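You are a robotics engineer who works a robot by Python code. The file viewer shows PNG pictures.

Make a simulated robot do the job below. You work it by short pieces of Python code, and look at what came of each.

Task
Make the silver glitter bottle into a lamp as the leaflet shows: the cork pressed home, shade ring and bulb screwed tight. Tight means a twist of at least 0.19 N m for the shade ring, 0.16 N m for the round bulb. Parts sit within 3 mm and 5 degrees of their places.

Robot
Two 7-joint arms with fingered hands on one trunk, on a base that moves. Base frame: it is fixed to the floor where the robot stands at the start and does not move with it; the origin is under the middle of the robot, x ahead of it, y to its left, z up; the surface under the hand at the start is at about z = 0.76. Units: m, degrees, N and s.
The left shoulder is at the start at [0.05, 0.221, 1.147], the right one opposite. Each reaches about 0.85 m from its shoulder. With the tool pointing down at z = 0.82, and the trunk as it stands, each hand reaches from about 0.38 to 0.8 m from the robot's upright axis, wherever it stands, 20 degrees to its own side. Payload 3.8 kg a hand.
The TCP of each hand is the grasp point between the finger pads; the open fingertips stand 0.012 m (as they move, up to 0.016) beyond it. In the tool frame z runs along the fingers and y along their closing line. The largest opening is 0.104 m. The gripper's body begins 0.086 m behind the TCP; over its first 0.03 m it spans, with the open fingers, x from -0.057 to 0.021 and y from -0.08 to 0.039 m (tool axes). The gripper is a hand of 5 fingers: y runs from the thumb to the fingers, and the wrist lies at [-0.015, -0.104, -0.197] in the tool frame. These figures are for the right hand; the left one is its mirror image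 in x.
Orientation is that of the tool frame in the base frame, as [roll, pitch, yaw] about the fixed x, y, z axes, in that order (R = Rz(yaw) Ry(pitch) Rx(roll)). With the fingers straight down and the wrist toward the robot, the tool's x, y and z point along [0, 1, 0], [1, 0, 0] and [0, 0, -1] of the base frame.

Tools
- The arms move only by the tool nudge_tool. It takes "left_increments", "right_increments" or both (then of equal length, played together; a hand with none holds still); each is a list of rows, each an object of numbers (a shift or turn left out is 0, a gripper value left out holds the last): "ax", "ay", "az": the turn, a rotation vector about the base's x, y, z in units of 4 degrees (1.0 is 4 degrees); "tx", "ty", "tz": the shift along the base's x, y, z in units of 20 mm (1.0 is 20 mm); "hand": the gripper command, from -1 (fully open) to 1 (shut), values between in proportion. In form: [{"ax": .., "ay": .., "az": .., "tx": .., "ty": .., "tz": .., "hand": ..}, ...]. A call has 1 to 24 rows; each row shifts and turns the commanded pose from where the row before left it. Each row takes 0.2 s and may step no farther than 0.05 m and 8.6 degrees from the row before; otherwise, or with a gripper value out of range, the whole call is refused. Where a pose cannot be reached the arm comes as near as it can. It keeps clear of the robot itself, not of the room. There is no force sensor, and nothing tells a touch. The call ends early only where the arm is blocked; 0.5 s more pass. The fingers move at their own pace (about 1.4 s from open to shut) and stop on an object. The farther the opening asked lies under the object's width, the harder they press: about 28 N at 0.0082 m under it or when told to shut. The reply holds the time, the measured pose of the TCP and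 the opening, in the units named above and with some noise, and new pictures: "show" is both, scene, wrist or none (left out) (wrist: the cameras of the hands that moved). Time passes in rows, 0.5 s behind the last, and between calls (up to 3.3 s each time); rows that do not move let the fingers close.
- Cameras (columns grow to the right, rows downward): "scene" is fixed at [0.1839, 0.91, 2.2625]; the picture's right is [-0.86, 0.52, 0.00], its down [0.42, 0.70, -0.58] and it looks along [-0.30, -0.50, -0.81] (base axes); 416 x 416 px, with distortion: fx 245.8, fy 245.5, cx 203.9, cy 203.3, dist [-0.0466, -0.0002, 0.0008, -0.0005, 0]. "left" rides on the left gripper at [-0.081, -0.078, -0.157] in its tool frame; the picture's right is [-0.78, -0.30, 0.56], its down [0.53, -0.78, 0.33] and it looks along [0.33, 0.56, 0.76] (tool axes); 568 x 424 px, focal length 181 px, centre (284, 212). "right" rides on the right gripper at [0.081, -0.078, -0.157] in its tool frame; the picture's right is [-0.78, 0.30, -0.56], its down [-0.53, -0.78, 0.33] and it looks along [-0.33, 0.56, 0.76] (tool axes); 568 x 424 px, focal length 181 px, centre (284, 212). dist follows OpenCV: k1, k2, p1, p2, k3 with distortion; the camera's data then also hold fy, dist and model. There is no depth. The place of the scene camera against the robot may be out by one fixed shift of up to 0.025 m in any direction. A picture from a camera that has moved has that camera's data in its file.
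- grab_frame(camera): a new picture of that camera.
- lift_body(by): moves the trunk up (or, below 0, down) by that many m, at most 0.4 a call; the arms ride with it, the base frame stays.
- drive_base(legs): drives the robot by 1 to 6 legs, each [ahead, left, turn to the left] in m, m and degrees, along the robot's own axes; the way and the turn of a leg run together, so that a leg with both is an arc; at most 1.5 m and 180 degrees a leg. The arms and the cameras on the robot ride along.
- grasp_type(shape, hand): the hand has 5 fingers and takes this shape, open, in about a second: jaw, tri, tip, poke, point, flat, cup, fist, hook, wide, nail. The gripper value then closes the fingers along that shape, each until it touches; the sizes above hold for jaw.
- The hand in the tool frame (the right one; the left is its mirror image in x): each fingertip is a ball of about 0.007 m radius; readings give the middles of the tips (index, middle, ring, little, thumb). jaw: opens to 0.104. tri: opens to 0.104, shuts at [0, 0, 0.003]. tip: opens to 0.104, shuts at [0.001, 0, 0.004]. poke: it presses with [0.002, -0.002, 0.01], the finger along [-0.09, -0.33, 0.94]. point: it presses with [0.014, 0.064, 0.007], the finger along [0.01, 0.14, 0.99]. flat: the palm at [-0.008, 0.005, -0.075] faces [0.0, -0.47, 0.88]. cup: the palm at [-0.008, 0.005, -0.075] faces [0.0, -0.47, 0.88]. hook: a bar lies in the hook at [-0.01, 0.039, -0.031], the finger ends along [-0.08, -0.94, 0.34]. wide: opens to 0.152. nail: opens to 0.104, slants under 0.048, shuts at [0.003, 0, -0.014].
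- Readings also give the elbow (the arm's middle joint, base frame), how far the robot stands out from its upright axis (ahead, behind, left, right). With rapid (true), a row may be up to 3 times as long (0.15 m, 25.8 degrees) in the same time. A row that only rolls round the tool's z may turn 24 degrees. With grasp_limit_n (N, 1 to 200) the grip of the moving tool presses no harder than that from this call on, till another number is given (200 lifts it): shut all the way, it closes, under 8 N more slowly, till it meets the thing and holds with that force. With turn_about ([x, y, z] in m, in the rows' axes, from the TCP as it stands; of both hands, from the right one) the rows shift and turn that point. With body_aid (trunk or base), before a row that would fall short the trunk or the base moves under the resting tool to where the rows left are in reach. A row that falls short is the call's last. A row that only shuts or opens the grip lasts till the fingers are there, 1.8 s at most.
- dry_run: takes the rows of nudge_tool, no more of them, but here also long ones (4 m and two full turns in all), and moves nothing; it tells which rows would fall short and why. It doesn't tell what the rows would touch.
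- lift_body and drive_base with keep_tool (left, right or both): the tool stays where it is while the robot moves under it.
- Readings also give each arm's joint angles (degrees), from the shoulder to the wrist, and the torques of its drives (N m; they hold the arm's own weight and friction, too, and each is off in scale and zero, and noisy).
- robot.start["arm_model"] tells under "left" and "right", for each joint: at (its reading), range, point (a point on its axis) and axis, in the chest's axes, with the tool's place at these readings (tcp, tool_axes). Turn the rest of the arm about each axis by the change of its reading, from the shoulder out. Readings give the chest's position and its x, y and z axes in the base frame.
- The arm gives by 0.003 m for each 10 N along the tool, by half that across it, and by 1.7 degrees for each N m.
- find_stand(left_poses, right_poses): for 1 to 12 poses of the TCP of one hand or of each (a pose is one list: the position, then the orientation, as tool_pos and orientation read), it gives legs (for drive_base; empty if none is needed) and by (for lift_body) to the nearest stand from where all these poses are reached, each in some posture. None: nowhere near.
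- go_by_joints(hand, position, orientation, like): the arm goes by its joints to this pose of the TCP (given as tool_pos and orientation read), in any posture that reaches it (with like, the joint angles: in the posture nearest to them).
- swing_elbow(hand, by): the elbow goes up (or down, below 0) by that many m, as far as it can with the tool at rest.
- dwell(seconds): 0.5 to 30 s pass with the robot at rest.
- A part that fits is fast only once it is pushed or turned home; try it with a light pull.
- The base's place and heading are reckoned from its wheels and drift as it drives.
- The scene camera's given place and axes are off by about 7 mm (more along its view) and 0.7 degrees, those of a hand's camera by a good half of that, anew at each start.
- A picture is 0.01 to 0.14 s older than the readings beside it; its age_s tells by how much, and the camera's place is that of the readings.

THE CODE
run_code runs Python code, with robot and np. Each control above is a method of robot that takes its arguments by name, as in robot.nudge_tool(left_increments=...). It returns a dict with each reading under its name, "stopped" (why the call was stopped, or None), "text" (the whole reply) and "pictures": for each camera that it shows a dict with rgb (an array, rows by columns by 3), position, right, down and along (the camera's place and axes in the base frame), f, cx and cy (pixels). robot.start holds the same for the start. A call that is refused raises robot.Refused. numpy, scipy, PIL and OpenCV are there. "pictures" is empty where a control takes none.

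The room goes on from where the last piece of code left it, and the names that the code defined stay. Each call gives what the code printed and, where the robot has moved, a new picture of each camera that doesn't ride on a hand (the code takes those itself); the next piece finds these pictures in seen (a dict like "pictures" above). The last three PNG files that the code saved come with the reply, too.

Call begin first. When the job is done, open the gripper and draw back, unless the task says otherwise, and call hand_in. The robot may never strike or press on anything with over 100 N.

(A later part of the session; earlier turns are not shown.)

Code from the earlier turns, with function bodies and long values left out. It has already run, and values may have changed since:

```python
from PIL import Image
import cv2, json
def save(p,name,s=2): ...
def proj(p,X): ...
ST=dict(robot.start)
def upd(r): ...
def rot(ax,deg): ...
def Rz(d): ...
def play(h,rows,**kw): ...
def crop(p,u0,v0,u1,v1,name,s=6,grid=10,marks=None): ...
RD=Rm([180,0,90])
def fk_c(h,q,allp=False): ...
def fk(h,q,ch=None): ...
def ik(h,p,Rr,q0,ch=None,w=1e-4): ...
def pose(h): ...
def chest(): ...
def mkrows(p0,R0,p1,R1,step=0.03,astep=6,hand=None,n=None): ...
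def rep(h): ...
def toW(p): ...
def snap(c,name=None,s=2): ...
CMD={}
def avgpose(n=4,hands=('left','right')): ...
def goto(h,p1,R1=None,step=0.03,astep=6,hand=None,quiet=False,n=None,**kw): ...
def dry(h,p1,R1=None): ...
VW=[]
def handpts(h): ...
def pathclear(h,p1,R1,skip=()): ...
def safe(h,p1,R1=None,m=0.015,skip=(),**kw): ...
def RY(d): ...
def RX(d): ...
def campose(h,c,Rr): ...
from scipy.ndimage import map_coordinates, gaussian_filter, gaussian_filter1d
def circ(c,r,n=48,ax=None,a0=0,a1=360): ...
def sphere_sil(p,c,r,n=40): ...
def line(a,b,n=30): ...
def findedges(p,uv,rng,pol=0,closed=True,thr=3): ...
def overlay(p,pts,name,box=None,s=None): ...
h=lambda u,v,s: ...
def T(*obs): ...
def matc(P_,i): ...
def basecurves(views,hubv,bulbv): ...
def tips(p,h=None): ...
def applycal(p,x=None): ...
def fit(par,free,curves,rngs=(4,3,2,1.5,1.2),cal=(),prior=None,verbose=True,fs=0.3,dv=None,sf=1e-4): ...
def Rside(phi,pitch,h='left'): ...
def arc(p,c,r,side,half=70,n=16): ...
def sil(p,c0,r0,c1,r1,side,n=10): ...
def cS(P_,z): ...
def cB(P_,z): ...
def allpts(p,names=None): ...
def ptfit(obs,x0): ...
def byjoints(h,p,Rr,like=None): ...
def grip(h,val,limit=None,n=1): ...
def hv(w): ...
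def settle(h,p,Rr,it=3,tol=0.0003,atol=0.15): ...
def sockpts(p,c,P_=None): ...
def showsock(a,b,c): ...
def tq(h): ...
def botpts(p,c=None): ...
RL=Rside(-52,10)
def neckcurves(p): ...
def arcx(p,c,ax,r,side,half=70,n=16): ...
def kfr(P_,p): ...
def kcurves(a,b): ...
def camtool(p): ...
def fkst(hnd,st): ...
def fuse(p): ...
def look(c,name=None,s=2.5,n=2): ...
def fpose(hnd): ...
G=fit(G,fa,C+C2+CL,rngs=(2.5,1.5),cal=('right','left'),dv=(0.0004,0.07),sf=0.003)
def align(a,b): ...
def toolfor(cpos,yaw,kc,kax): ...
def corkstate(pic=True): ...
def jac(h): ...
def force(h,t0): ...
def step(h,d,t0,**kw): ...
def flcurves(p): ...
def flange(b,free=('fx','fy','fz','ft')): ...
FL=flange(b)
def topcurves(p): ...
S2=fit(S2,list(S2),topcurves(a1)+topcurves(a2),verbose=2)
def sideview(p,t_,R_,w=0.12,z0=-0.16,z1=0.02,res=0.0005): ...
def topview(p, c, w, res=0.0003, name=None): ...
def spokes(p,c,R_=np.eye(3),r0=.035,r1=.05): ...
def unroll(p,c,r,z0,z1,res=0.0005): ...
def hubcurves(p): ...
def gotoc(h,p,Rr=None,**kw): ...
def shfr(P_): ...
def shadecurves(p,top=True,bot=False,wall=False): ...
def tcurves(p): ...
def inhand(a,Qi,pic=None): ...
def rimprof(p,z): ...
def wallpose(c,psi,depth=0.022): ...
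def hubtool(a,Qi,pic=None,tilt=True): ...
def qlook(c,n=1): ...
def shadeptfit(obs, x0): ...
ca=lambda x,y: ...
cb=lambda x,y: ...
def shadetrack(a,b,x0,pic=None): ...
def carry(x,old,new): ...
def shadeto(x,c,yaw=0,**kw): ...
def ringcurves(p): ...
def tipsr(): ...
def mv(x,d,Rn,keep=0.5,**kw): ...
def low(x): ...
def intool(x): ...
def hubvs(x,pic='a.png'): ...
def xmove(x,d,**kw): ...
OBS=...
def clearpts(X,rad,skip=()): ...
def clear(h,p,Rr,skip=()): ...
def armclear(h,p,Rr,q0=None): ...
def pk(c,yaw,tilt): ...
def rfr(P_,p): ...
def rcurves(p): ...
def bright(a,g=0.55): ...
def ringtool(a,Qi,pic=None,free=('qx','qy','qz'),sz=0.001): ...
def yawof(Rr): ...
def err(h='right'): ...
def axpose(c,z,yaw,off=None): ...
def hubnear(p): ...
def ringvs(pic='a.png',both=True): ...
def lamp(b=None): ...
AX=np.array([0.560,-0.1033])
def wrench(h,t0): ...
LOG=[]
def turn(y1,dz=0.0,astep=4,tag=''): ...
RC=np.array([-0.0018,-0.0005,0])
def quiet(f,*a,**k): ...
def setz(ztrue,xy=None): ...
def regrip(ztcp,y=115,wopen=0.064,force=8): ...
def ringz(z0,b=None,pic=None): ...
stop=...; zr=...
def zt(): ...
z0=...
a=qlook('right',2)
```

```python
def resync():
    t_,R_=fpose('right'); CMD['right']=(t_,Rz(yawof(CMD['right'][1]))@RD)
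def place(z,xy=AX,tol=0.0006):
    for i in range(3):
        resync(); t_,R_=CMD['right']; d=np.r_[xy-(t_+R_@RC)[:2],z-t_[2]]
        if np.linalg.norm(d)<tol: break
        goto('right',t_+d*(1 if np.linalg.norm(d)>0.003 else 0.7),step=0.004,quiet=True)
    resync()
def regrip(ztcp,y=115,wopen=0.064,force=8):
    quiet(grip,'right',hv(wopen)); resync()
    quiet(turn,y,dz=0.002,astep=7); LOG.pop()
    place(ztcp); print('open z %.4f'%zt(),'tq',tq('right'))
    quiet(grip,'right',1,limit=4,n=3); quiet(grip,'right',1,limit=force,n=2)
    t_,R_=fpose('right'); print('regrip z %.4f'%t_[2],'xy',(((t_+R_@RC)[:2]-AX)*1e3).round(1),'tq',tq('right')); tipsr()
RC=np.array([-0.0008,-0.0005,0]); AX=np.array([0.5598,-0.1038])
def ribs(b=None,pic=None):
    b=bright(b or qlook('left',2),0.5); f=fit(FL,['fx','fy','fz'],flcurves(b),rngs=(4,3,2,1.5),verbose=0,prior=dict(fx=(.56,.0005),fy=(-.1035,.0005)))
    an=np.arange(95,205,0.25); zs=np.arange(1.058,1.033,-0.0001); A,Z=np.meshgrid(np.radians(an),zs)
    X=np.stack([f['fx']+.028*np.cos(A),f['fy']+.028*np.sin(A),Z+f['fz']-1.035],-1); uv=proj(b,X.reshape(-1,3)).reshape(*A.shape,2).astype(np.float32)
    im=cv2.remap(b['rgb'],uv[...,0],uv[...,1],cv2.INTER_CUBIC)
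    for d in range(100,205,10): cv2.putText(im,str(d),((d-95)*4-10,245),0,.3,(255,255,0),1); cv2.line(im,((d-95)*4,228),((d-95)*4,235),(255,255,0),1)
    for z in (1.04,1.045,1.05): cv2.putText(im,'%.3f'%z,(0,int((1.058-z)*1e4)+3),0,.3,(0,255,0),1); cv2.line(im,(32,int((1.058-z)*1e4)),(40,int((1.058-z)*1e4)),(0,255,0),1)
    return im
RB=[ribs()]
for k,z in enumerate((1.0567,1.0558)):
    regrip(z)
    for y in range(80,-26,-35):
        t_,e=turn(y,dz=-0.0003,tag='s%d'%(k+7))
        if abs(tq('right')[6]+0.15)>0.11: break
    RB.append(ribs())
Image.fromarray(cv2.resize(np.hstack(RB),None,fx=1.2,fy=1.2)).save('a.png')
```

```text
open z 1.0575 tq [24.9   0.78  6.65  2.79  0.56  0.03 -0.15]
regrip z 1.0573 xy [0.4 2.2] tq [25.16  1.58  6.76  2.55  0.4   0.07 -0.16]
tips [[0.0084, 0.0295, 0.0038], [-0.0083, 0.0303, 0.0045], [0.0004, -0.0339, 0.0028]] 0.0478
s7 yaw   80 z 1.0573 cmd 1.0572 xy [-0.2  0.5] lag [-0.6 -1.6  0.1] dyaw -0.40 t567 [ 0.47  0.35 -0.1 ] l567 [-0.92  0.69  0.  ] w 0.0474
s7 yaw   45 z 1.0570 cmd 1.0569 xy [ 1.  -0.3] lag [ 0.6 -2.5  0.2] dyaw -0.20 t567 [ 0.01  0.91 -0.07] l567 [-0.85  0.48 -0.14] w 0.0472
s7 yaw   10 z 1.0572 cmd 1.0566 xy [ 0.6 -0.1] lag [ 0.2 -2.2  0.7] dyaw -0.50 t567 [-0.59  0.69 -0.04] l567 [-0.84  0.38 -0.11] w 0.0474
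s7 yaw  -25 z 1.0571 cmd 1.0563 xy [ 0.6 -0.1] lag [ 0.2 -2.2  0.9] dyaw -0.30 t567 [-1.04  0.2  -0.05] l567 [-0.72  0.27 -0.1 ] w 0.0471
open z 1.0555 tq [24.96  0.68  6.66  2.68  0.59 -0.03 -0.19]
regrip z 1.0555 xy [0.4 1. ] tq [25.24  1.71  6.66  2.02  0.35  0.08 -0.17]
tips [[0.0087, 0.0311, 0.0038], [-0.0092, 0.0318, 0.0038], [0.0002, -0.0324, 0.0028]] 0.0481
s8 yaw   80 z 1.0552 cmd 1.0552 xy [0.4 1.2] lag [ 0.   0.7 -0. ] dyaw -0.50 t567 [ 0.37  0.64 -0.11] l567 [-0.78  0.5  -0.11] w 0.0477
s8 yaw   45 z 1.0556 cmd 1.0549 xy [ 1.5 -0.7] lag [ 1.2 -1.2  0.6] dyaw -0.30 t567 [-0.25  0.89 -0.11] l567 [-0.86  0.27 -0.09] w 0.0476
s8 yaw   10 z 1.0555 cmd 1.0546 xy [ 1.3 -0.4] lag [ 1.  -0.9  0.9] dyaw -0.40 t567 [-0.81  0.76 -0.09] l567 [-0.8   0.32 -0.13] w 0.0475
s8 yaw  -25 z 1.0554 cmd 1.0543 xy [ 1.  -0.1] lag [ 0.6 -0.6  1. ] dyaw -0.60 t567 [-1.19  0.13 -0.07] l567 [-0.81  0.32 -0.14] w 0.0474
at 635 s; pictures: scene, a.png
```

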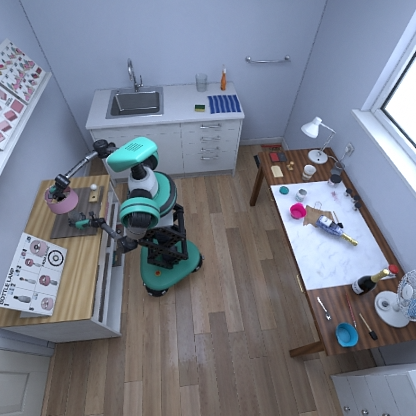

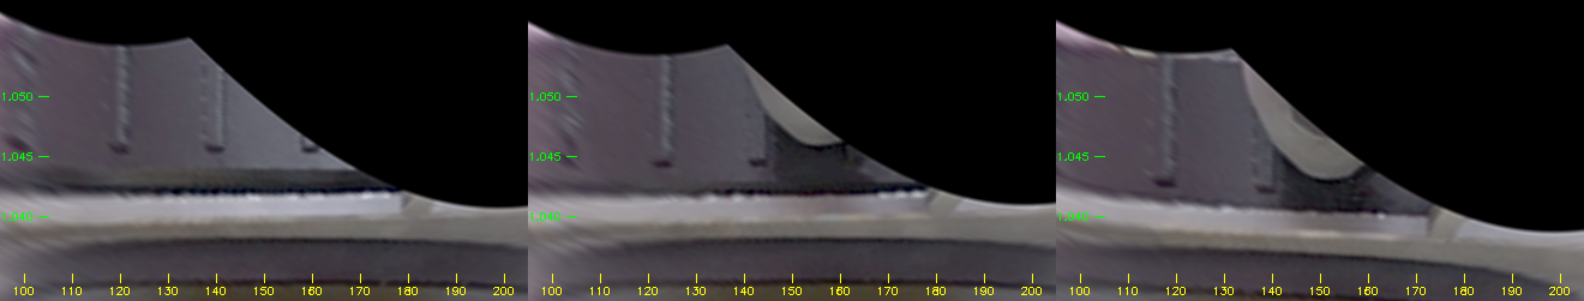

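```python
b=qlook('left',2); crop(bright(b,.6),400,0,568,170,'b.png',s=5)
FLF=fit(FL,['fx','fy'],flcurves(b),rngs=(4,3,2,1.5),verbose=0); print(FLF)
def unr(b):
    b=bright(b,0.5); f=fit(FLF,['fx','fy'],flcurves(b)[1:],rngs=(3,2,1.5),verbose=0,prior=dict(fx=(FLF['fx'],.0005),fy=(FLF['fy'],.0005)))
    an=np.arange(95,205,0.25); zs=np.arange(1.054,1.036,-0.0001); A,Z=np.meshgrid(np.radians(an),zs)
    X=np.stack([f['fx']+.028*np.cos(A),f['fy']+.028*np.sin(A),Z],-1); uv=proj(b,X.reshape(-1,3)).reshape(*A.shape,2).astype(np.float32)
    return cv2.remap(b['rgb'],uv[...,0],uv[...,1],cv2.INTER_CUBIC)
def base_tq(y):
    L_=[l for l in LOG if l['tag'] in('s7','s8')]; ys=sorted({l['yaw'] for l in L_})
    return np.array([np.interp(y,ys,[np.mean([l['tq'][j] for l in L_ if l['yaw']==yy]) for yy in ys]) for j in range(7)])
def twist():
    tp=np.array(ST['right_fingertips']); return ((tp[0,0]+tp[1,0])/2-tp[4,0])*1e3
IM=[]
def tstep(y,dz=-0.00005,tag=''):
    quiet(turn,y,dz=dz,astep=3,tag=tag); im=unr(qlook('left')); cv2.putText(im,str(y),(380,20),0,.5,(255,255,0),1); IM.append(im)
    w_=wrench('right',base_tq(y)); t_,R_=fpose('right')
    print('yaw %d z %.4f t7 %.2f twist %.1f mm dyaw %.2f wrench'%(y,t_[2],tq('right')[6],twist(),err()[1][2]),w_.round(2),'w',ST['right_width'],'l',tq('left')[4:])
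    return tq('right')[6]
def sheet(name='a.png',n=12):
    ims=IM[-n:]; ims=ims+[ims[0]*0]*(-len(ims)%3)
    Image.fromarray(np.hstack([np.vstack(ims[i*len(ims)//3:(i+1)*len(ims)//3]) for i in range(3)])).save(name)
regrip(1.0550)
for y in range(105,-26,-10):
    if tstep(y,tag='s9')>0.03: break
sheet(n=15)
```

```text
{'fx': np.float64(0.5586365502794778), 'fy': np.float64(-0.1025375836610382), 'fz': 1.035, 'fr': 0.0268, 'ft': np.float64(0.0038646324227139483)}
open z 1.0553 tq [24.11  1.57  6.77  2.9   0.62  0.12 -0.12]
regrip z 1.0552 xy [-0.1  0.4] tq [25.24  1.34  6.7   2.08  0.43  0.01 -0.15]
tips [[0.0088, 0.0302, 0.0037], [-0.0075, 0.032, 0.0038], [0.0, -0.0338, 0.0037]] 0.0477
yaw 105 z 1.0548 t7 -0.12 twist -0.7 mm dyaw -0.20 wrench [-0.84 -0.09 -1.04 -0.05  0.04  0.08] w 0.0482 l [-0.85  0.48  0.03]
yaw 95 z 1.0551 t7 -0.10 twist -0.4 mm dyaw -0.30 wrench [-0.26 -0.54  0.4  -0.05  0.05  0.04] w 0.0482 l [-0.81  0.58  0.  ]
yaw 85 z 1.0548 t7 -0.12 twist -0.4 mm dyaw -0.20 wrench [ 0.5  -0.43  0.11  0.    0.05  0.03] w 0.048 l [-0.69  0.55 -0.06]
yaw 75 z 1.0551 t7 -0.10 twist -0.4 mm dyaw -0.20 wrench [ 0.38 -1.11 -0.12  0.03  0.01 -0.04] w 0.048 l [-0.75  0.68  0.03]
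yaw 65 z 1.0543 t7 -0.11 twist -0.4 mm dyaw -0.20 wrench [ 0.13 -0.82 -1.4   0.06  0.07  0.03] w 0.048 l [-0.7   0.7  -0.06]
yaw 55 z 1.0552 t7 -0.12 twist -0.8 mm dyaw -0.40 wrench [ 0.52 -0.18 -2.06  0.05  0.07  0.05] w 0.0476 l [-0.81  0.59 -0.05]
yaw 45 z 1.0539 t7 -0.14 twist -0.8 mm dyaw -0.10 wrench [ 0.08 -0.9  -4.6   0.07  0.06  0.04] w 0.048 l [-0.74  0.73  0.03]
yaw 35 z 1.0546 t7 -0.12 twist -0.5 mm dyaw -0.10 wrench [ 0.58 -0.94 -2.83  0.11  0.06  0.05] w 0.0481 l [-0.7   0.7   0.02]
yaw 25 z 1.0548 t7 -0.12 twist -0.5 mm dyaw -0.30 wrench [-0.01 -0.99 -2.62  0.06  0.04  0.03] w 0.0481 l [-0.74  0.7  -0.03]
yaw 15 z 1.0546 t7 -0.13 twist -0.5 mm dyaw -0.20 wrench [ 0.83 -1.01 -3.33  0.02  0.04  0.01] w 0.0481 l [-0.82  0.66 -0.03]
yaw 5 z 1.0544 t7 -0.13 twist -0.5 mm dyaw -0.50 wrench [-0.07 -1.81 -4.76  0.05 -0.01 -0.02] w 0.048 l [-0.78  0.78  0.09]
yaw -5 z 1.0543 t7 -0.13 twist -0.3 mm dyaw -0.30 wrench [ 0.4  -2.11 -3.73  0.07  0.03  0.01] w 0.0484 l [-0.75  0.76  0.08]
yaw -15 z 1.0543 t7 -0.13 twist -0.1 mm dyaw -0.50 wrench [ 0.16 -1.26 -5.36  0.01  0.01 -0.01] w 0.0484 l [-0.81  0.68 -0.03]
yaw -25 z 1.0544 t7 -0.10 twist -0.1 mm dyaw -0.40 wrench [ 0.   -1.56 -2.64  0.03  0.03 -0.02] w 0.0481 l [-0.75  0.78 -0.07]
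at 668 s; pictures: scene, b.png, a.png
```

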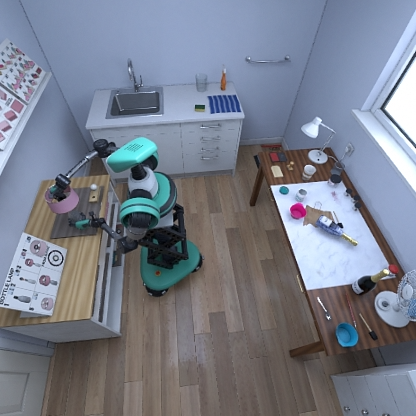

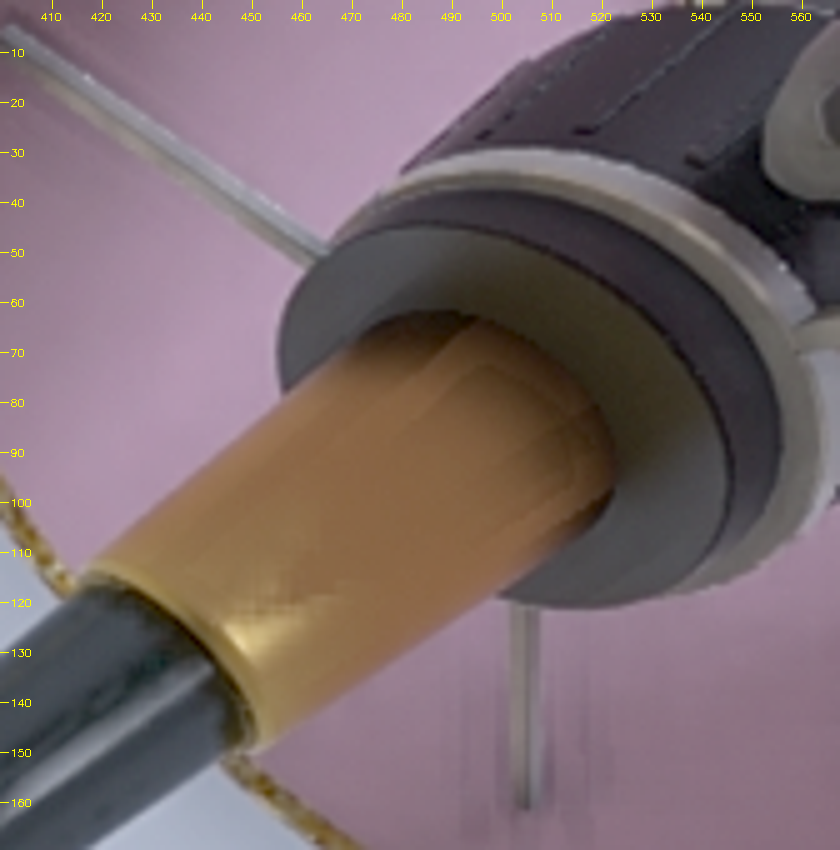

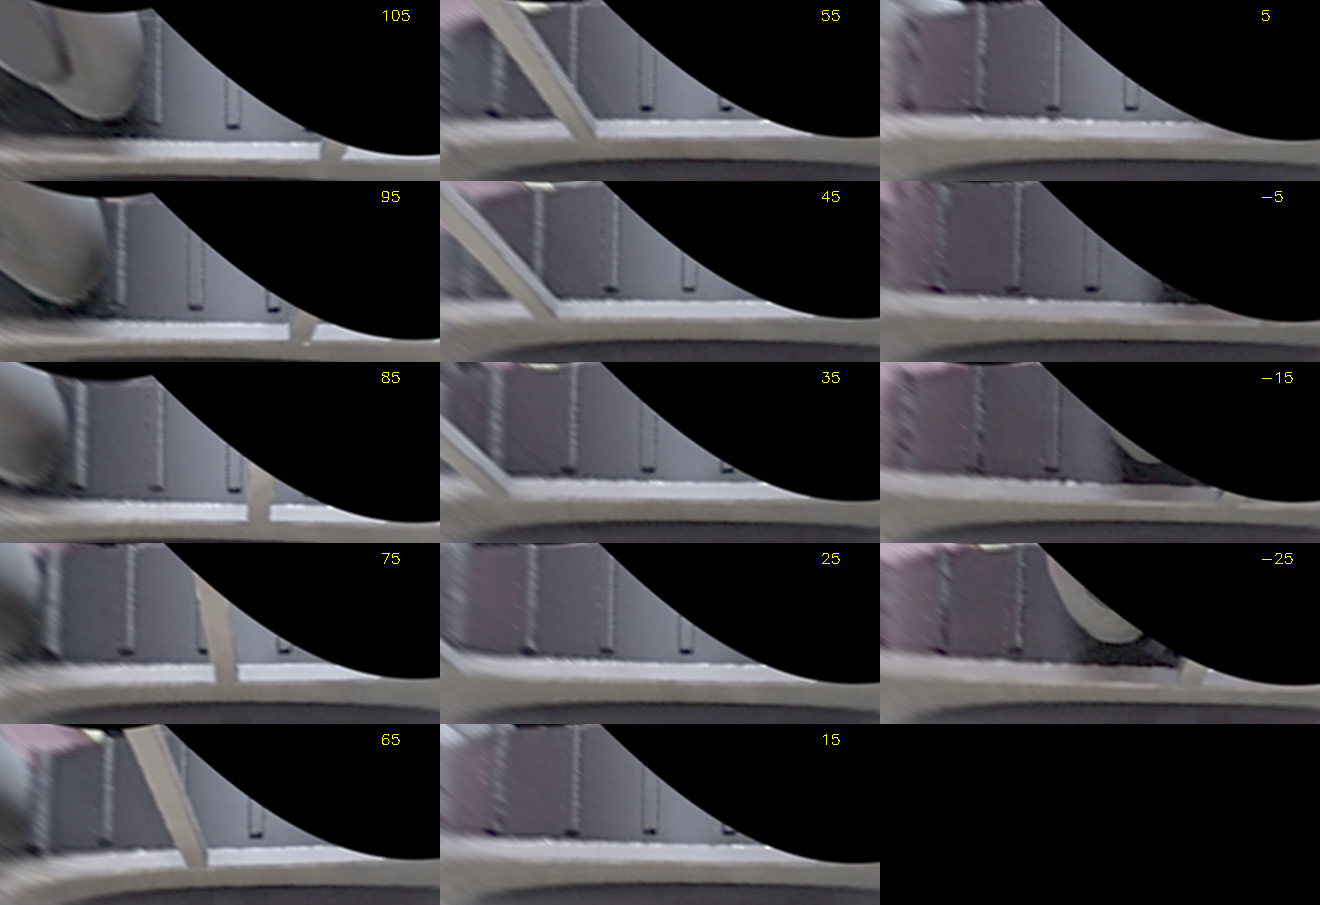

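```python
a=qlook('right',3); crop(bright(a,.6),225,185,335,305,'a.png',s=8)
b=qlook('left',3); crop(bright(b,.6),440,0,568,130,'b.png',s=8)
quiet(grip,'right',hv(0.064)); resync()
goto('right',CMD['right'][0]+[0,0,0.025],step=0.006,quiet=True)
a=qlook('right',3); crop(bright(a,.6),225,205,315,305,'c.png',s=10)
print(spokes(a,[AX[0],AX[1],1.040],r0=.04,r1=.06))
```

```text
55.5
at 676 s; pictures: scene, a.png, b.png, c.png
```

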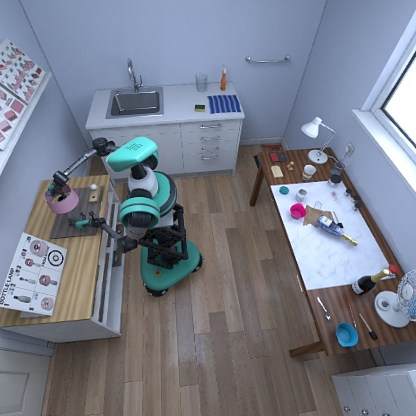

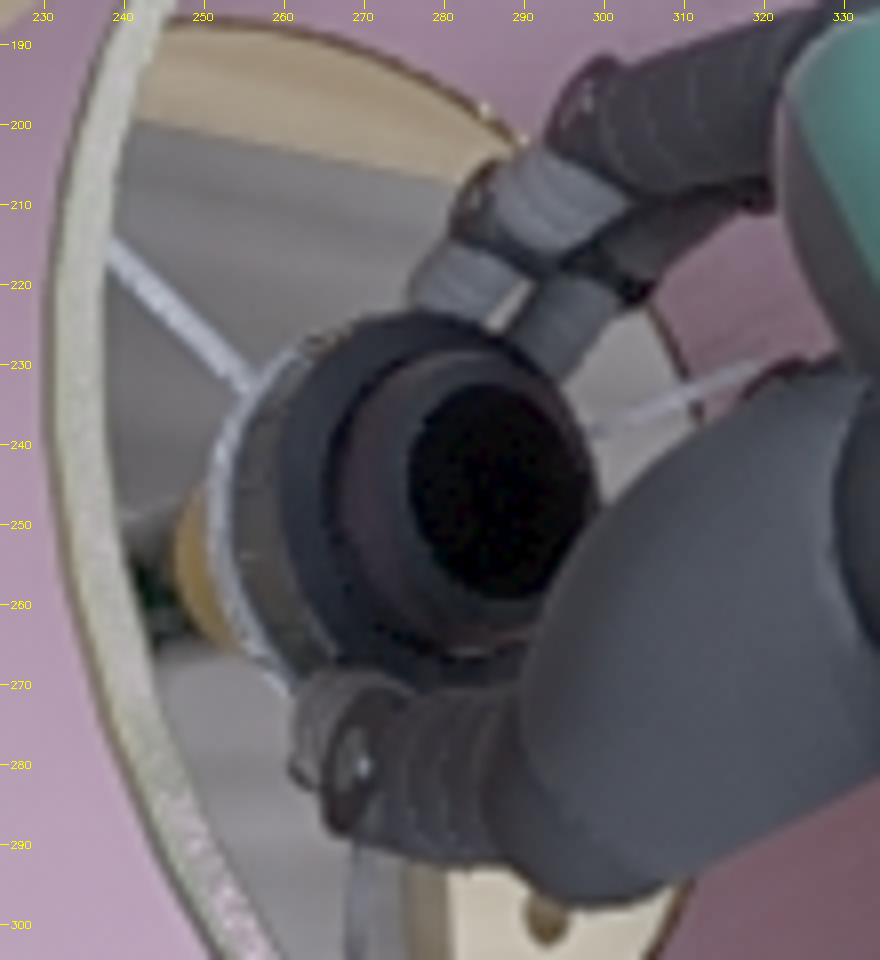

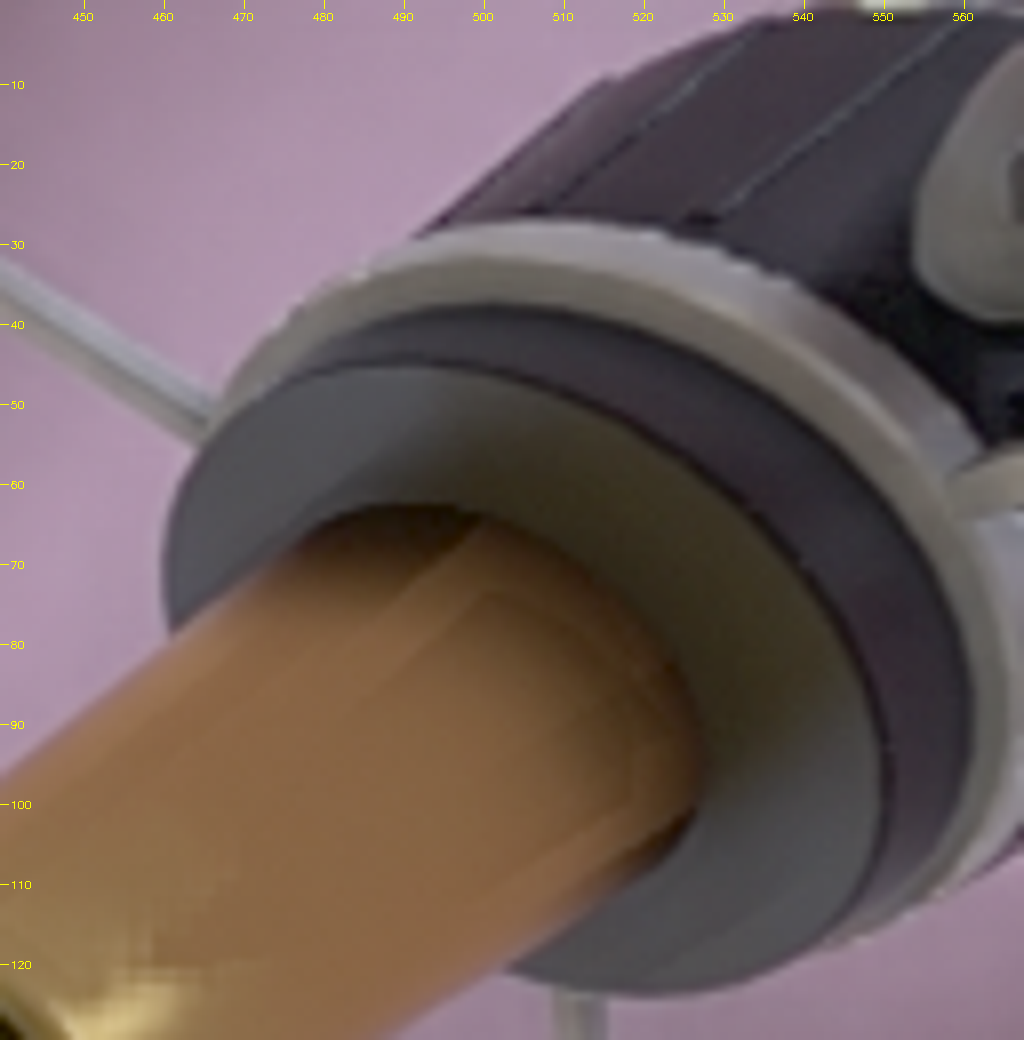

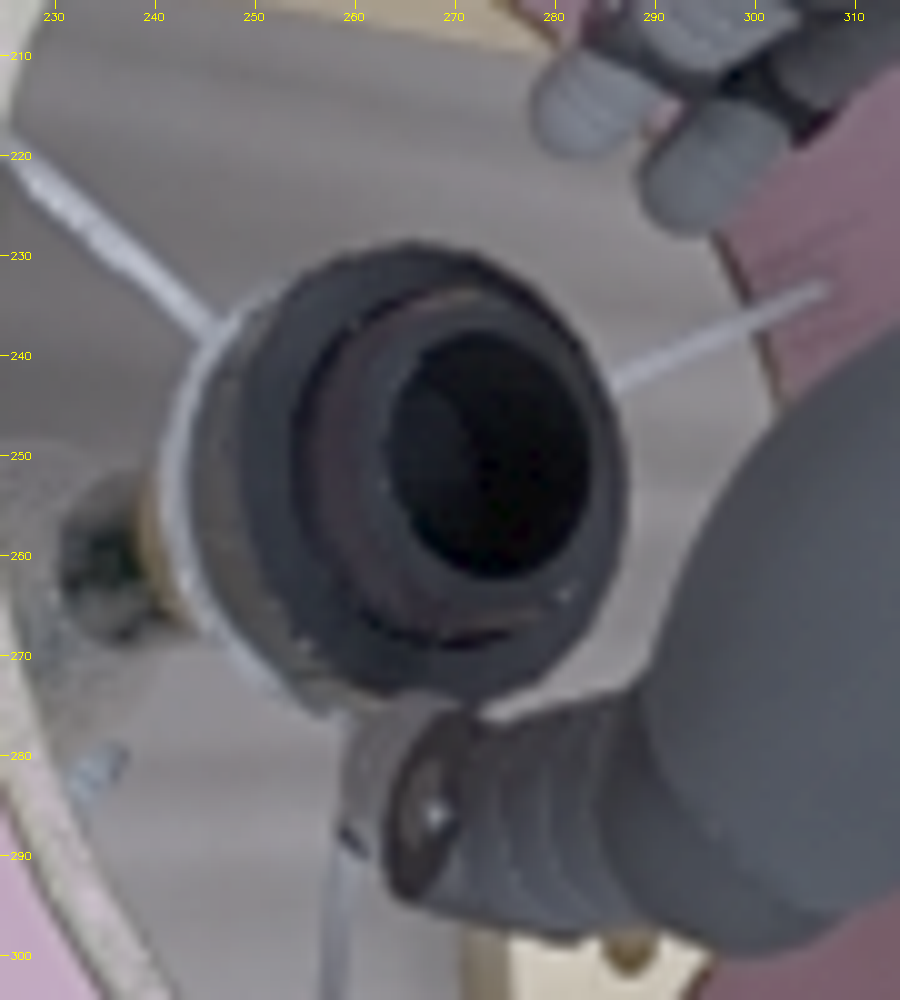

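```python
resync(); quiet(turn,115,dz=-0.012,astep=7); LOG.pop()
place(1.0555); print('open z %.4f'%zt(),'tq',tq('right'))
quiet(grip,'right',1,limit=4,n=3); quiet(grip,'right',1,limit=8,n=2); print(tq('right')); tipsr()
IM=[]
for y in range(105,-26,-10):
    if tstep(y,dz=0,tag='s10')>0.03: break
sheet(n=15)
```

```text
open z 1.0557 tq [24.5   1.28  6.95  2.75  0.64  0.09 -0.14]
[25.26  1.04  6.81  2.17  0.55 -0.06 -0.16]
tips [[0.0096, 0.0311, 0.0039], [-0.0083, 0.0318, 0.0039], [-0.0004, -0.033, 0.003]] 0.0472
yaw 105 z 1.0559 t7 -0.09 twist 1.6 mm dyaw -0.20 wrench [-1.49  0.21  0.33 -0.06  0.03  0.09] w 0.0467 l [-0.86  0.55 -0.11]
yaw 95 z 1.0553 t7 -0.07 twist -0.3 mm dyaw -0.40 wrench [-1.02 -0.25  0.15  0.02  0.05  0.03] w 0.047 l [-0.8   0.63  0.04]
yaw 85 z 1.0553 t7 -0.09 twist -0.3 mm dyaw -0.30 wrench [-0.77  0.32 -0.22  0.02  0.06  0.06] w 0.047 l [-0.82  0.71 -0.01]
yaw 75 z 1.0551 t7 -0.08 twist -1.0 mm dyaw -0.30 wrench [-0.12  0.49 -0.55  0.    0.04  0.01] w 0.047 l [-0.72  0.65 -0.08]
yaw 65 z 1.0551 t7 -0.08 twist -1.0 mm dyaw -0.20 wrench [-0.2   0.8  -1.7   0.04  0.06  0.04] w 0.0472 l [-0.69  0.58  0.  ]
yaw 55 z 1.0551 t7 -0.11 twist -0.9 mm dyaw -0.10 wrench [ 0.42  0.43 -1.21  0.08  0.06  0.08] w 0.0472 l [-0.74  0.54 -0.05]
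yaw 45 z 1.0549 t7 -0.08 twist -0.9 mm dyaw -0.20 wrench [-0.38  0.28 -1.63  0.03  0.05  0.03] w 0.0471 l [-0.72  0.54 -0.07]
yaw 35 z 1.0551 t7 -0.11 twist 0.5 mm dyaw -0.20 wrench [ 0.23 -0.01 -2.9   0.04  0.05  0.04] w 0.0465 l [-0.78  0.53 -0.05]
yaw 25 z 1.0549 t7 -0.07 twist 0.5 mm dyaw -0.40 wrench [ 0.38 -0.18 -3.18 -0.02 -0.   -0.07] w 0.0465 l [-0.68  0.59 -0.12]
yaw 15 z 1.0550 t7 -0.09 twist 0.5 mm dyaw -0.40 wrench [ 0.59 -0.67 -2.62  0.06  0.01  0.01] w 0.0465 l [-0.83  0.5   0.04]
yaw 5 z 1.0548 t7 -0.10 twist -1.2 mm dyaw -0.40 wrench [ 0.7  -0.09 -5.5  -0.01  0.04 -0.02] w 0.046 l [-0.82  0.47  0.02]
yaw -5 z 1.0554 t7 -0.06 twist -1.2 mm dyaw -0.20 wrench [ 1.04 -0.58 -2.94  0.05  0.   -0.  ] w 0.046 l [-0.82  0.41 -0.04]
yaw -15 z 1.0546 t7 -0.05 twist -1.1 mm dyaw -0.30 wrench [ 0.75  0.4  -4.68 -0.   -0.01 -0.03] w 0.046 l [-0.9   0.31 -0.09]
yaw -25 z 1.0557 t7 -0.05 twist -1.1 mm dyaw -0.30 wrench [ 0.39 -0.38 -2.19  0.08  0.03  0.01] w 0.0458 l [-0.83  0.45  0.02]
at 707 s; pictures: scene, a.png
```

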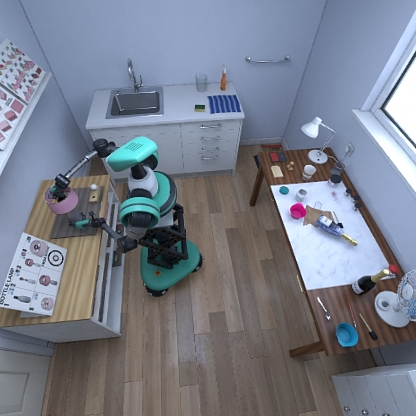

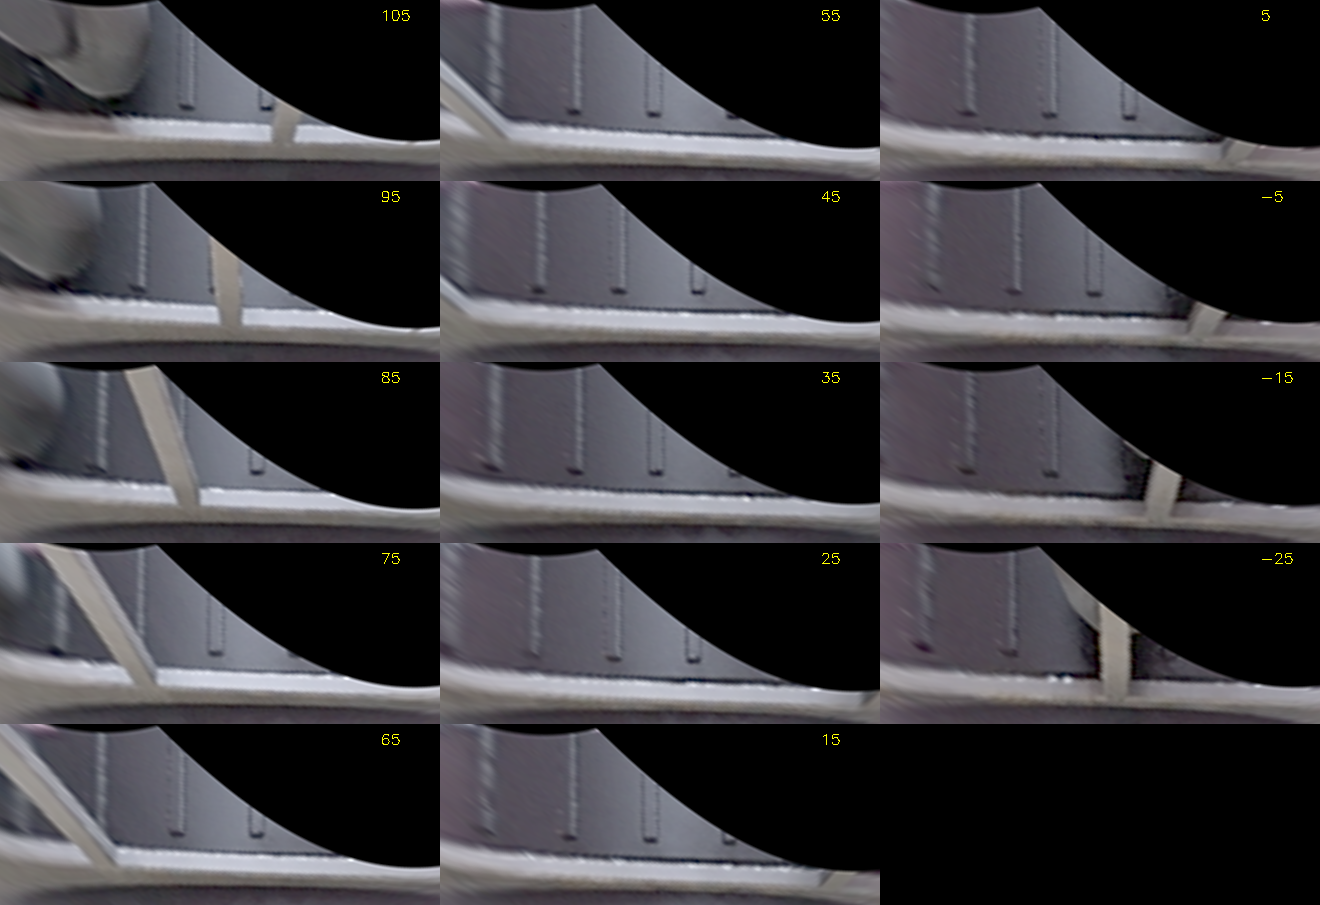

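```python
lv=[p for p in VW if p['cam']=='left']
sel=[VW[39],lv[-33],lv[-15],lv[-8],lv[-1]]
print([(p['id'],p['st']['time_s']) for p in sel])
ims=[cv2.resize(bright(p,.7)['rgb'][40:310,215:470],None,fx=2,fy=2,interpolation=cv2.INTER_CUBIC) for p in sel]
Image.fromarray(np.vstack([np.hstack(ims[:3]),np.hstack(ims[3:]+[ims[0]*0])])).save('a.png')
crop(bright(lv[-1],.6),400,0,568,170,'b.png',s=5); lamp(lv[-1])
```

```text
[(39, 198.4), (146, 594.1), (165, 671.4), (173, 695.2), (180, 706.6)]
flange 0.5591 -0.102 neck 0.5602 -0.1048 left [ 0.5616 -0.1036  0.8529] 0.0607 [[-0.0093, 0.0376, 0.0043], [0.01, 0.0385, 0.004], [-0.0006, -0.0387, 0.0025]]
at 707 s; pictures: a.png, b.png
```

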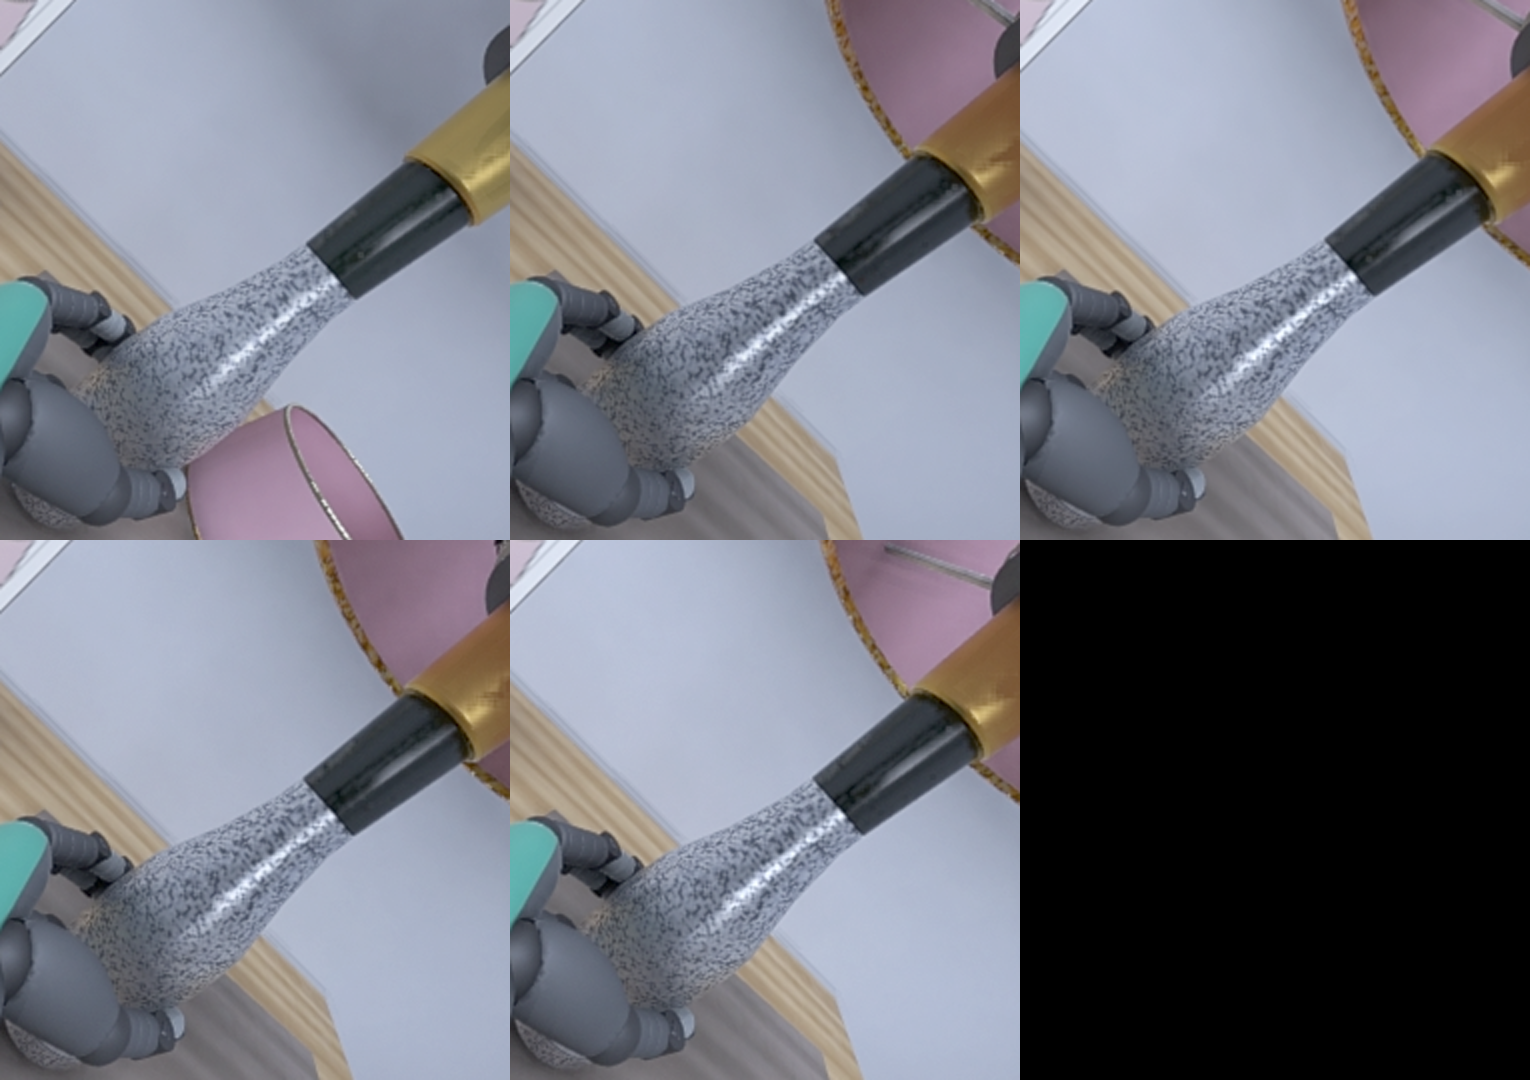

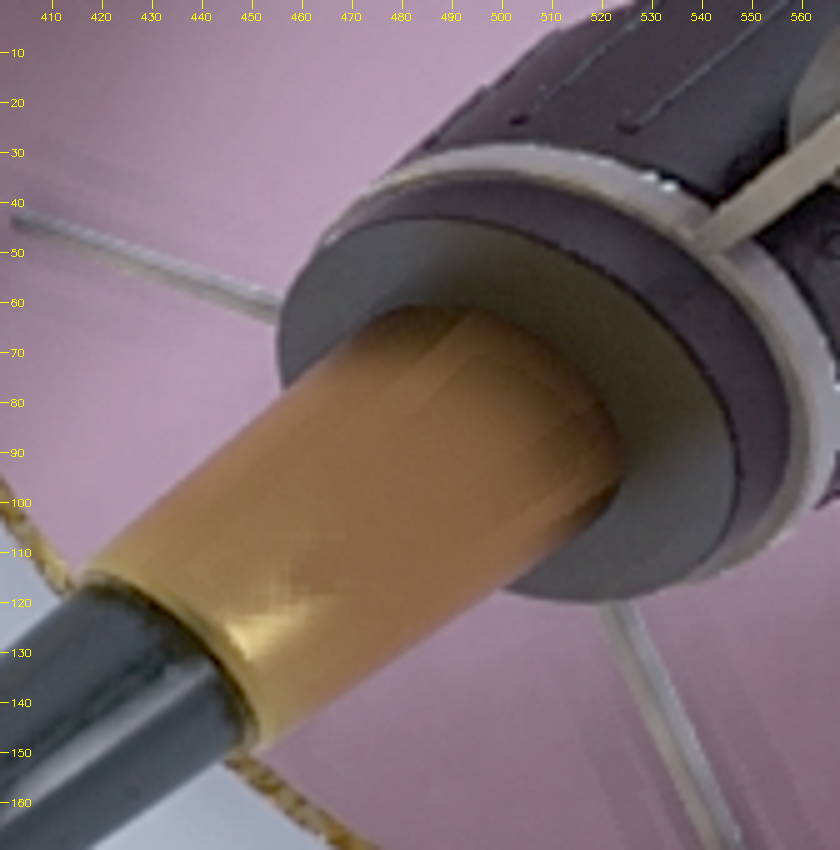

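```python
quiet(grip,'right',hv(0.064)); resync()
goto('right',CMD['right'][0]+[-0.002,0.001,0.095],step=0.012)
quiet(turn,40,astep=7); LOG.pop()
grip('left',-1,n=2); rep('left')
t_,R_=fpose('left'); CMD['left']=(t_,RL)
goto('left',t_-0.09*RL[:,2],RL,step=0.012)
a=qlook('right',2); S3=fit(dict(S2,sx=.56,sy=-.104),['sx','sy'],topcurves(bright(a))[:1],rngs=(3,2,1.5)); print('spokes',spokes(a,[S3['sx'],S3['sy'],1.040],r0=.04,r1=.06))
b=qlook('left',2); g=fit(G,['bx','by'],neckcurves(b)[:2],rngs=(3,2,1.5),prior=dict(bx=(.5602,.001),by=(-.1048,.001)))
save(b,'b.png',2)
for phi in (-52,-65):
    RC_=Rside(phi,-18); pc=np.array([.56,-.1045,1.011])-0.0035*RC_[:,2]
    print(phi,armclear('left',pc,RC_))
```

```text
right W pos [ 0.5557 -0.1041  1.1492] ori [-179.8    0.2   64.5] w 0.0663 q [93.0, 30.5, -75.2, 93.9, 53.8, -101.8, 80.4] elb [ 0.291 -0.343  1.263] t 710.1
left w 0.1018 tips [[-0.0094, 0.0588, 0.0029], [0.0083, 0.0591, 0.0039], [0.0246, -0.0064, -0.0543], [0.0364, -0.0073, -0.0621], [-0.0002, -0.061, 0.0003]]
left W pos [ 0.5598 -0.1018  0.8532] ori [-179.6   79.9  128.6] w 0.1018 q [25.0, 4.1, -58.5, 65.5, 104.9, 35.6, 8.0] elb [0.146 0.219 0.982] t 714.4
left W pos [ 0.5059 -0.034   0.868 ] ori [-179.6   79.9  128.5] w 0.1018 q [14.4, 19.9, -56.2, 88.5, 110.1, 36.7, 1.3] elb [0.095 0.301 0.978] t 716.7
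all med 0.157 {'sx': 0.5593, 'sy': -0.1014} {}
spokes 36.0
all med 0.093 {'bx': 0.5609, 'by': -0.1028} {}
-52 (('shade', 0.099), array([ 29.,   8., -62.,  77.,  91.,  45.,  33.]), np.float64(0.0002), np.float64(0.4), array([0.166, 0.236, 0.995]))
-65 (('shade', 0.099), array([ 35.,  15., -66.,  78.,  87.,  36.,  48.]), np.float64(0.0003), np.float64(0.7), array([0.187, 0.272, 1.013]))
at 719 s; pictures: scene, b.png
```

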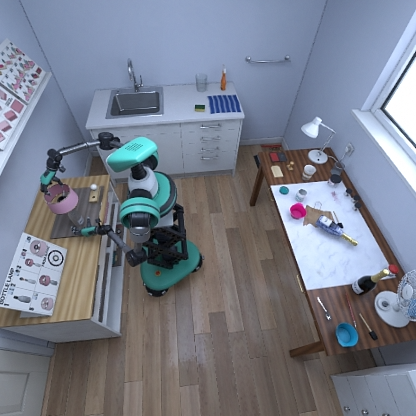

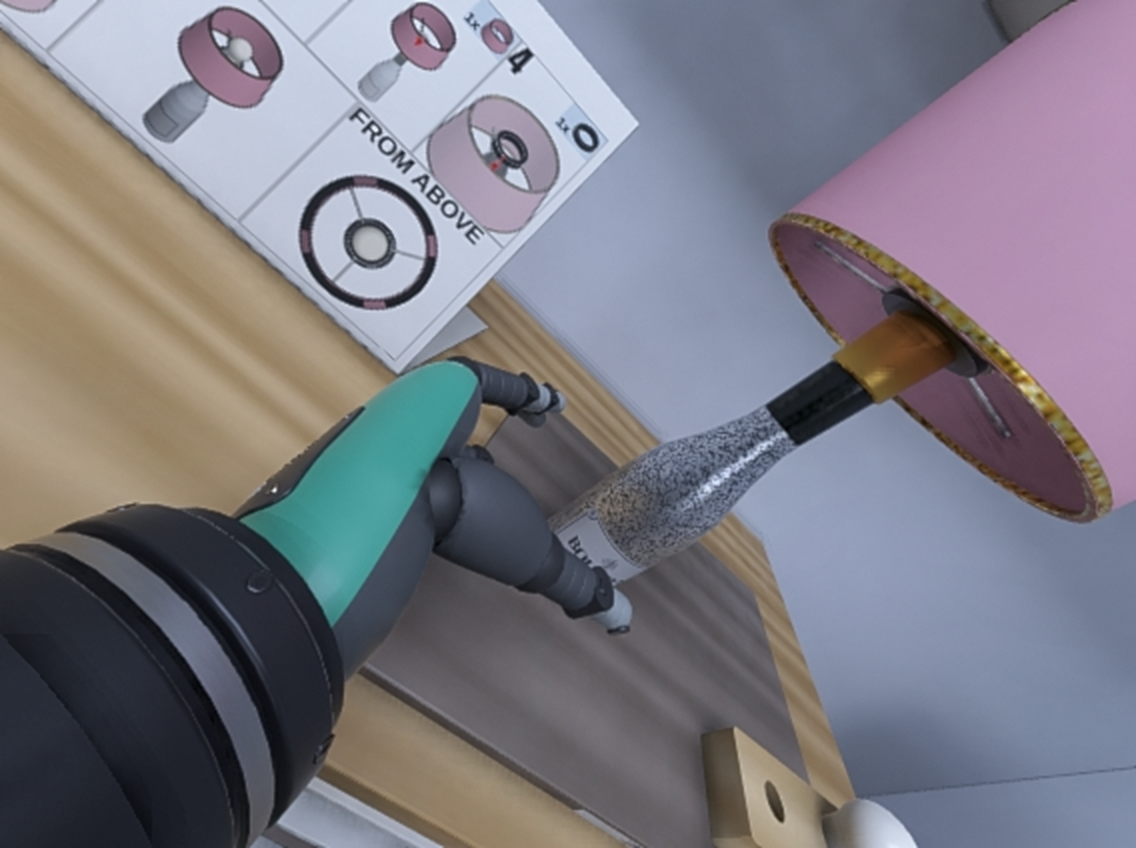

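```python
OBS.pop('lthumb'); OBS.pop('lfing')
RLC=Rside(-55,-18); hz_=np.array([np.cos(np.radians(-55)),np.sin(np.radians(-55)),0])
A0=np.array([.560,-.1023,0])
grip('left',hv(0.06))
safe('left',A0-0.12*hz_+[0,0,0.93],Rside(-55,0),m=0.01)
safe('left',A0-0.10*hz_+[0,0,0.965],RLC,m=0.01)
safe('left',A0-0.05*hz_+[0,0,0.982],RLC,m=0.0,step=0.012)
def collar(p): return [('col',p,lambda P_,p,s_=s_:sil(p,cB(P_,1.003),.0166,cB(P_,1.016),.0166,s_,10),0,False) for s_ in (1,-1)]
b=qlook('left',2); g=fit(dict(G,bx=A0[0],by=A0[1]),['bx','by'],neckcurves(b)[:2]+collar(b),rngs=(3,2,1.5),prior=dict(bx=(A0[0],.001),by=(A0[1],.001)))
overlay(b,[c_[2](g,b) for c_ in neckcurves(b)[:2]+collar(b)]+[circ([g['bx'],g['by'],1.0197],.088,90)],'a.png',box=(200,120,460,340))
print(err('left'))
```

```text
left w 0.0591 tips [[-0.0077, 0.0371, 0.0039], [0.007, 0.0369, 0.0036], [0.0255, -0.0073, -0.0555], [0.0358, -0.0085, -0.0615], [-0.0002, -0.0386, 0.0035]]
clear ('table', 0.043)
left W pos [ 0.4912 -0.0043  0.9308] ori [-144.    89.7  161.1] w 0.0597 q [12.5, 28.6, -54.3, 99.1, 103.0, 34.7, 14.1] elb [0.082 0.34  0.988] t 721.5
clear ('shade', 0.044)
left W pos [ 0.5025 -0.0228  0.9654] ori [  0.   72.  -54.9] w 0.0597 q [17.9, 22.5, -58.9, 88.2, 79.5, 44.3, 45.8] elb [0.11  0.309 0.985] t 722.6
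clear ('shade', 0.018)
left W pos [ 0.53   -0.0624  0.9812] ori [ -0.3  72.1 -55.2] w 0.0597 q [21.9, 14.5, -57.8, 82.1, 81.0, 41.6, 42.4] elb [0.133 0.27  0.985] t 724.0
all med 0.08 {'bx': 0.5602, 'by': -0.1023} {}
(array([-0.6, -1.3, -0.7]), array([0.03, 0.13, 0.09]))
at 725 s; pictures: scene, a.png
```

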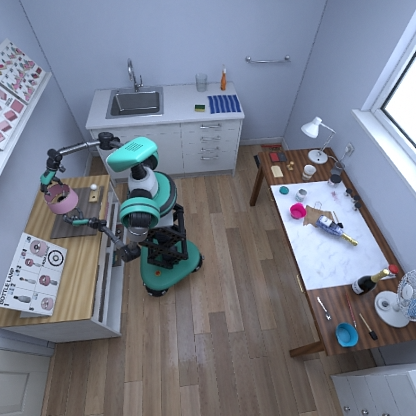

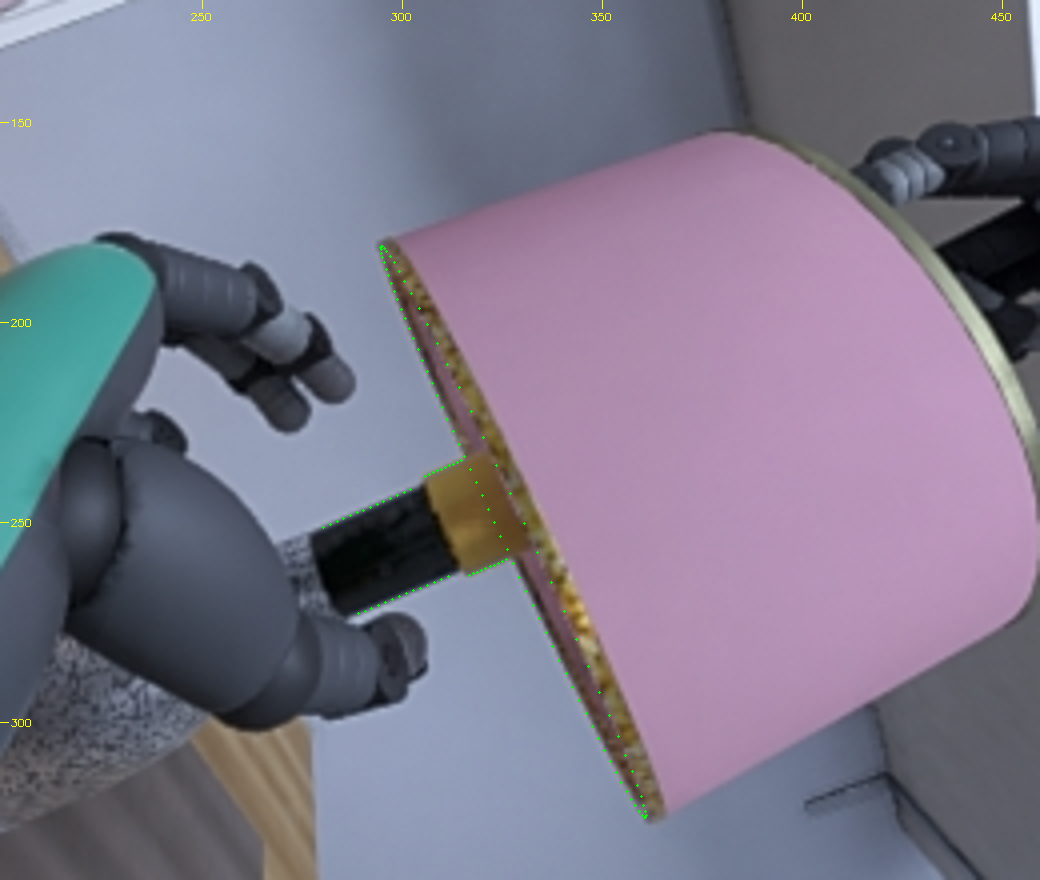

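```python
print(pose('left'),pose('right'))
print(CMD)
```

```text
(array([ 0.5302, -0.0626,  0.9809]), array([[ 0.1754,  0.8183,  0.5474],
       [-0.2524,  0.5748, -0.7784],
       [-0.9516, -0.0016,  0.3074]])) (array([ 0.5561, -0.1018,  1.1505]), array([[-0.6334,  0.7738,  0.0031],
       [ 0.7738,  0.6334, -0.0065],
       [-0.007 , -0.0017, -1.    ]]))
{'left': (array([ 0.5313, -0.0613,  0.982 ]), array([[ 0.1772,  0.8192,  0.5455],
       [-0.2531,  0.5736, -0.7791],
       [-0.9511,  0.    ,  0.309 ]])), 'right': (array([ 0.5561, -0.1016,  1.1522]), array([[-0.6428,  0.766 ,  0.    ],
       [ 0.766 ,  0.6428,  0.    ],
       [ 0.    ,  0.    , -1.    ]]))}
at 725 s; pictures: none, as the robot has not moved
```

```python
pl=look('left',s=2); pr=look('right',s=2); snap('scene')
print(ST['left_fingertips'],ST['left_width'], A0, RLC, hz_)
```

```text
view 184 left tool [ 0.5302 -0.0625  0.9808] [ -0.3  72.1 -55.2]
view 185 right tool [ 0.5561 -0.1018  1.1505] [-179.9    0.4  129.3]
[[-0.0077, 0.0371, 0.0039], [0.0088, 0.0373, 0.0033], [0.0255, -0.0073, -0.0555], [0.0358, -0.0085, -0.0615], [-0.0002, -0.0386, 0.0035]] 0.0597 [ 0.56   -0.1023  0.    ] [[ 0.1772  0.8192  0.5455]
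 [-0.2531  0.5736 -0.7791]
 [-0.9511  0.      0.309 ]] [ 0.5736 -0.8192  0.    ]
at 727 s; pictures: scene, scene.png
```

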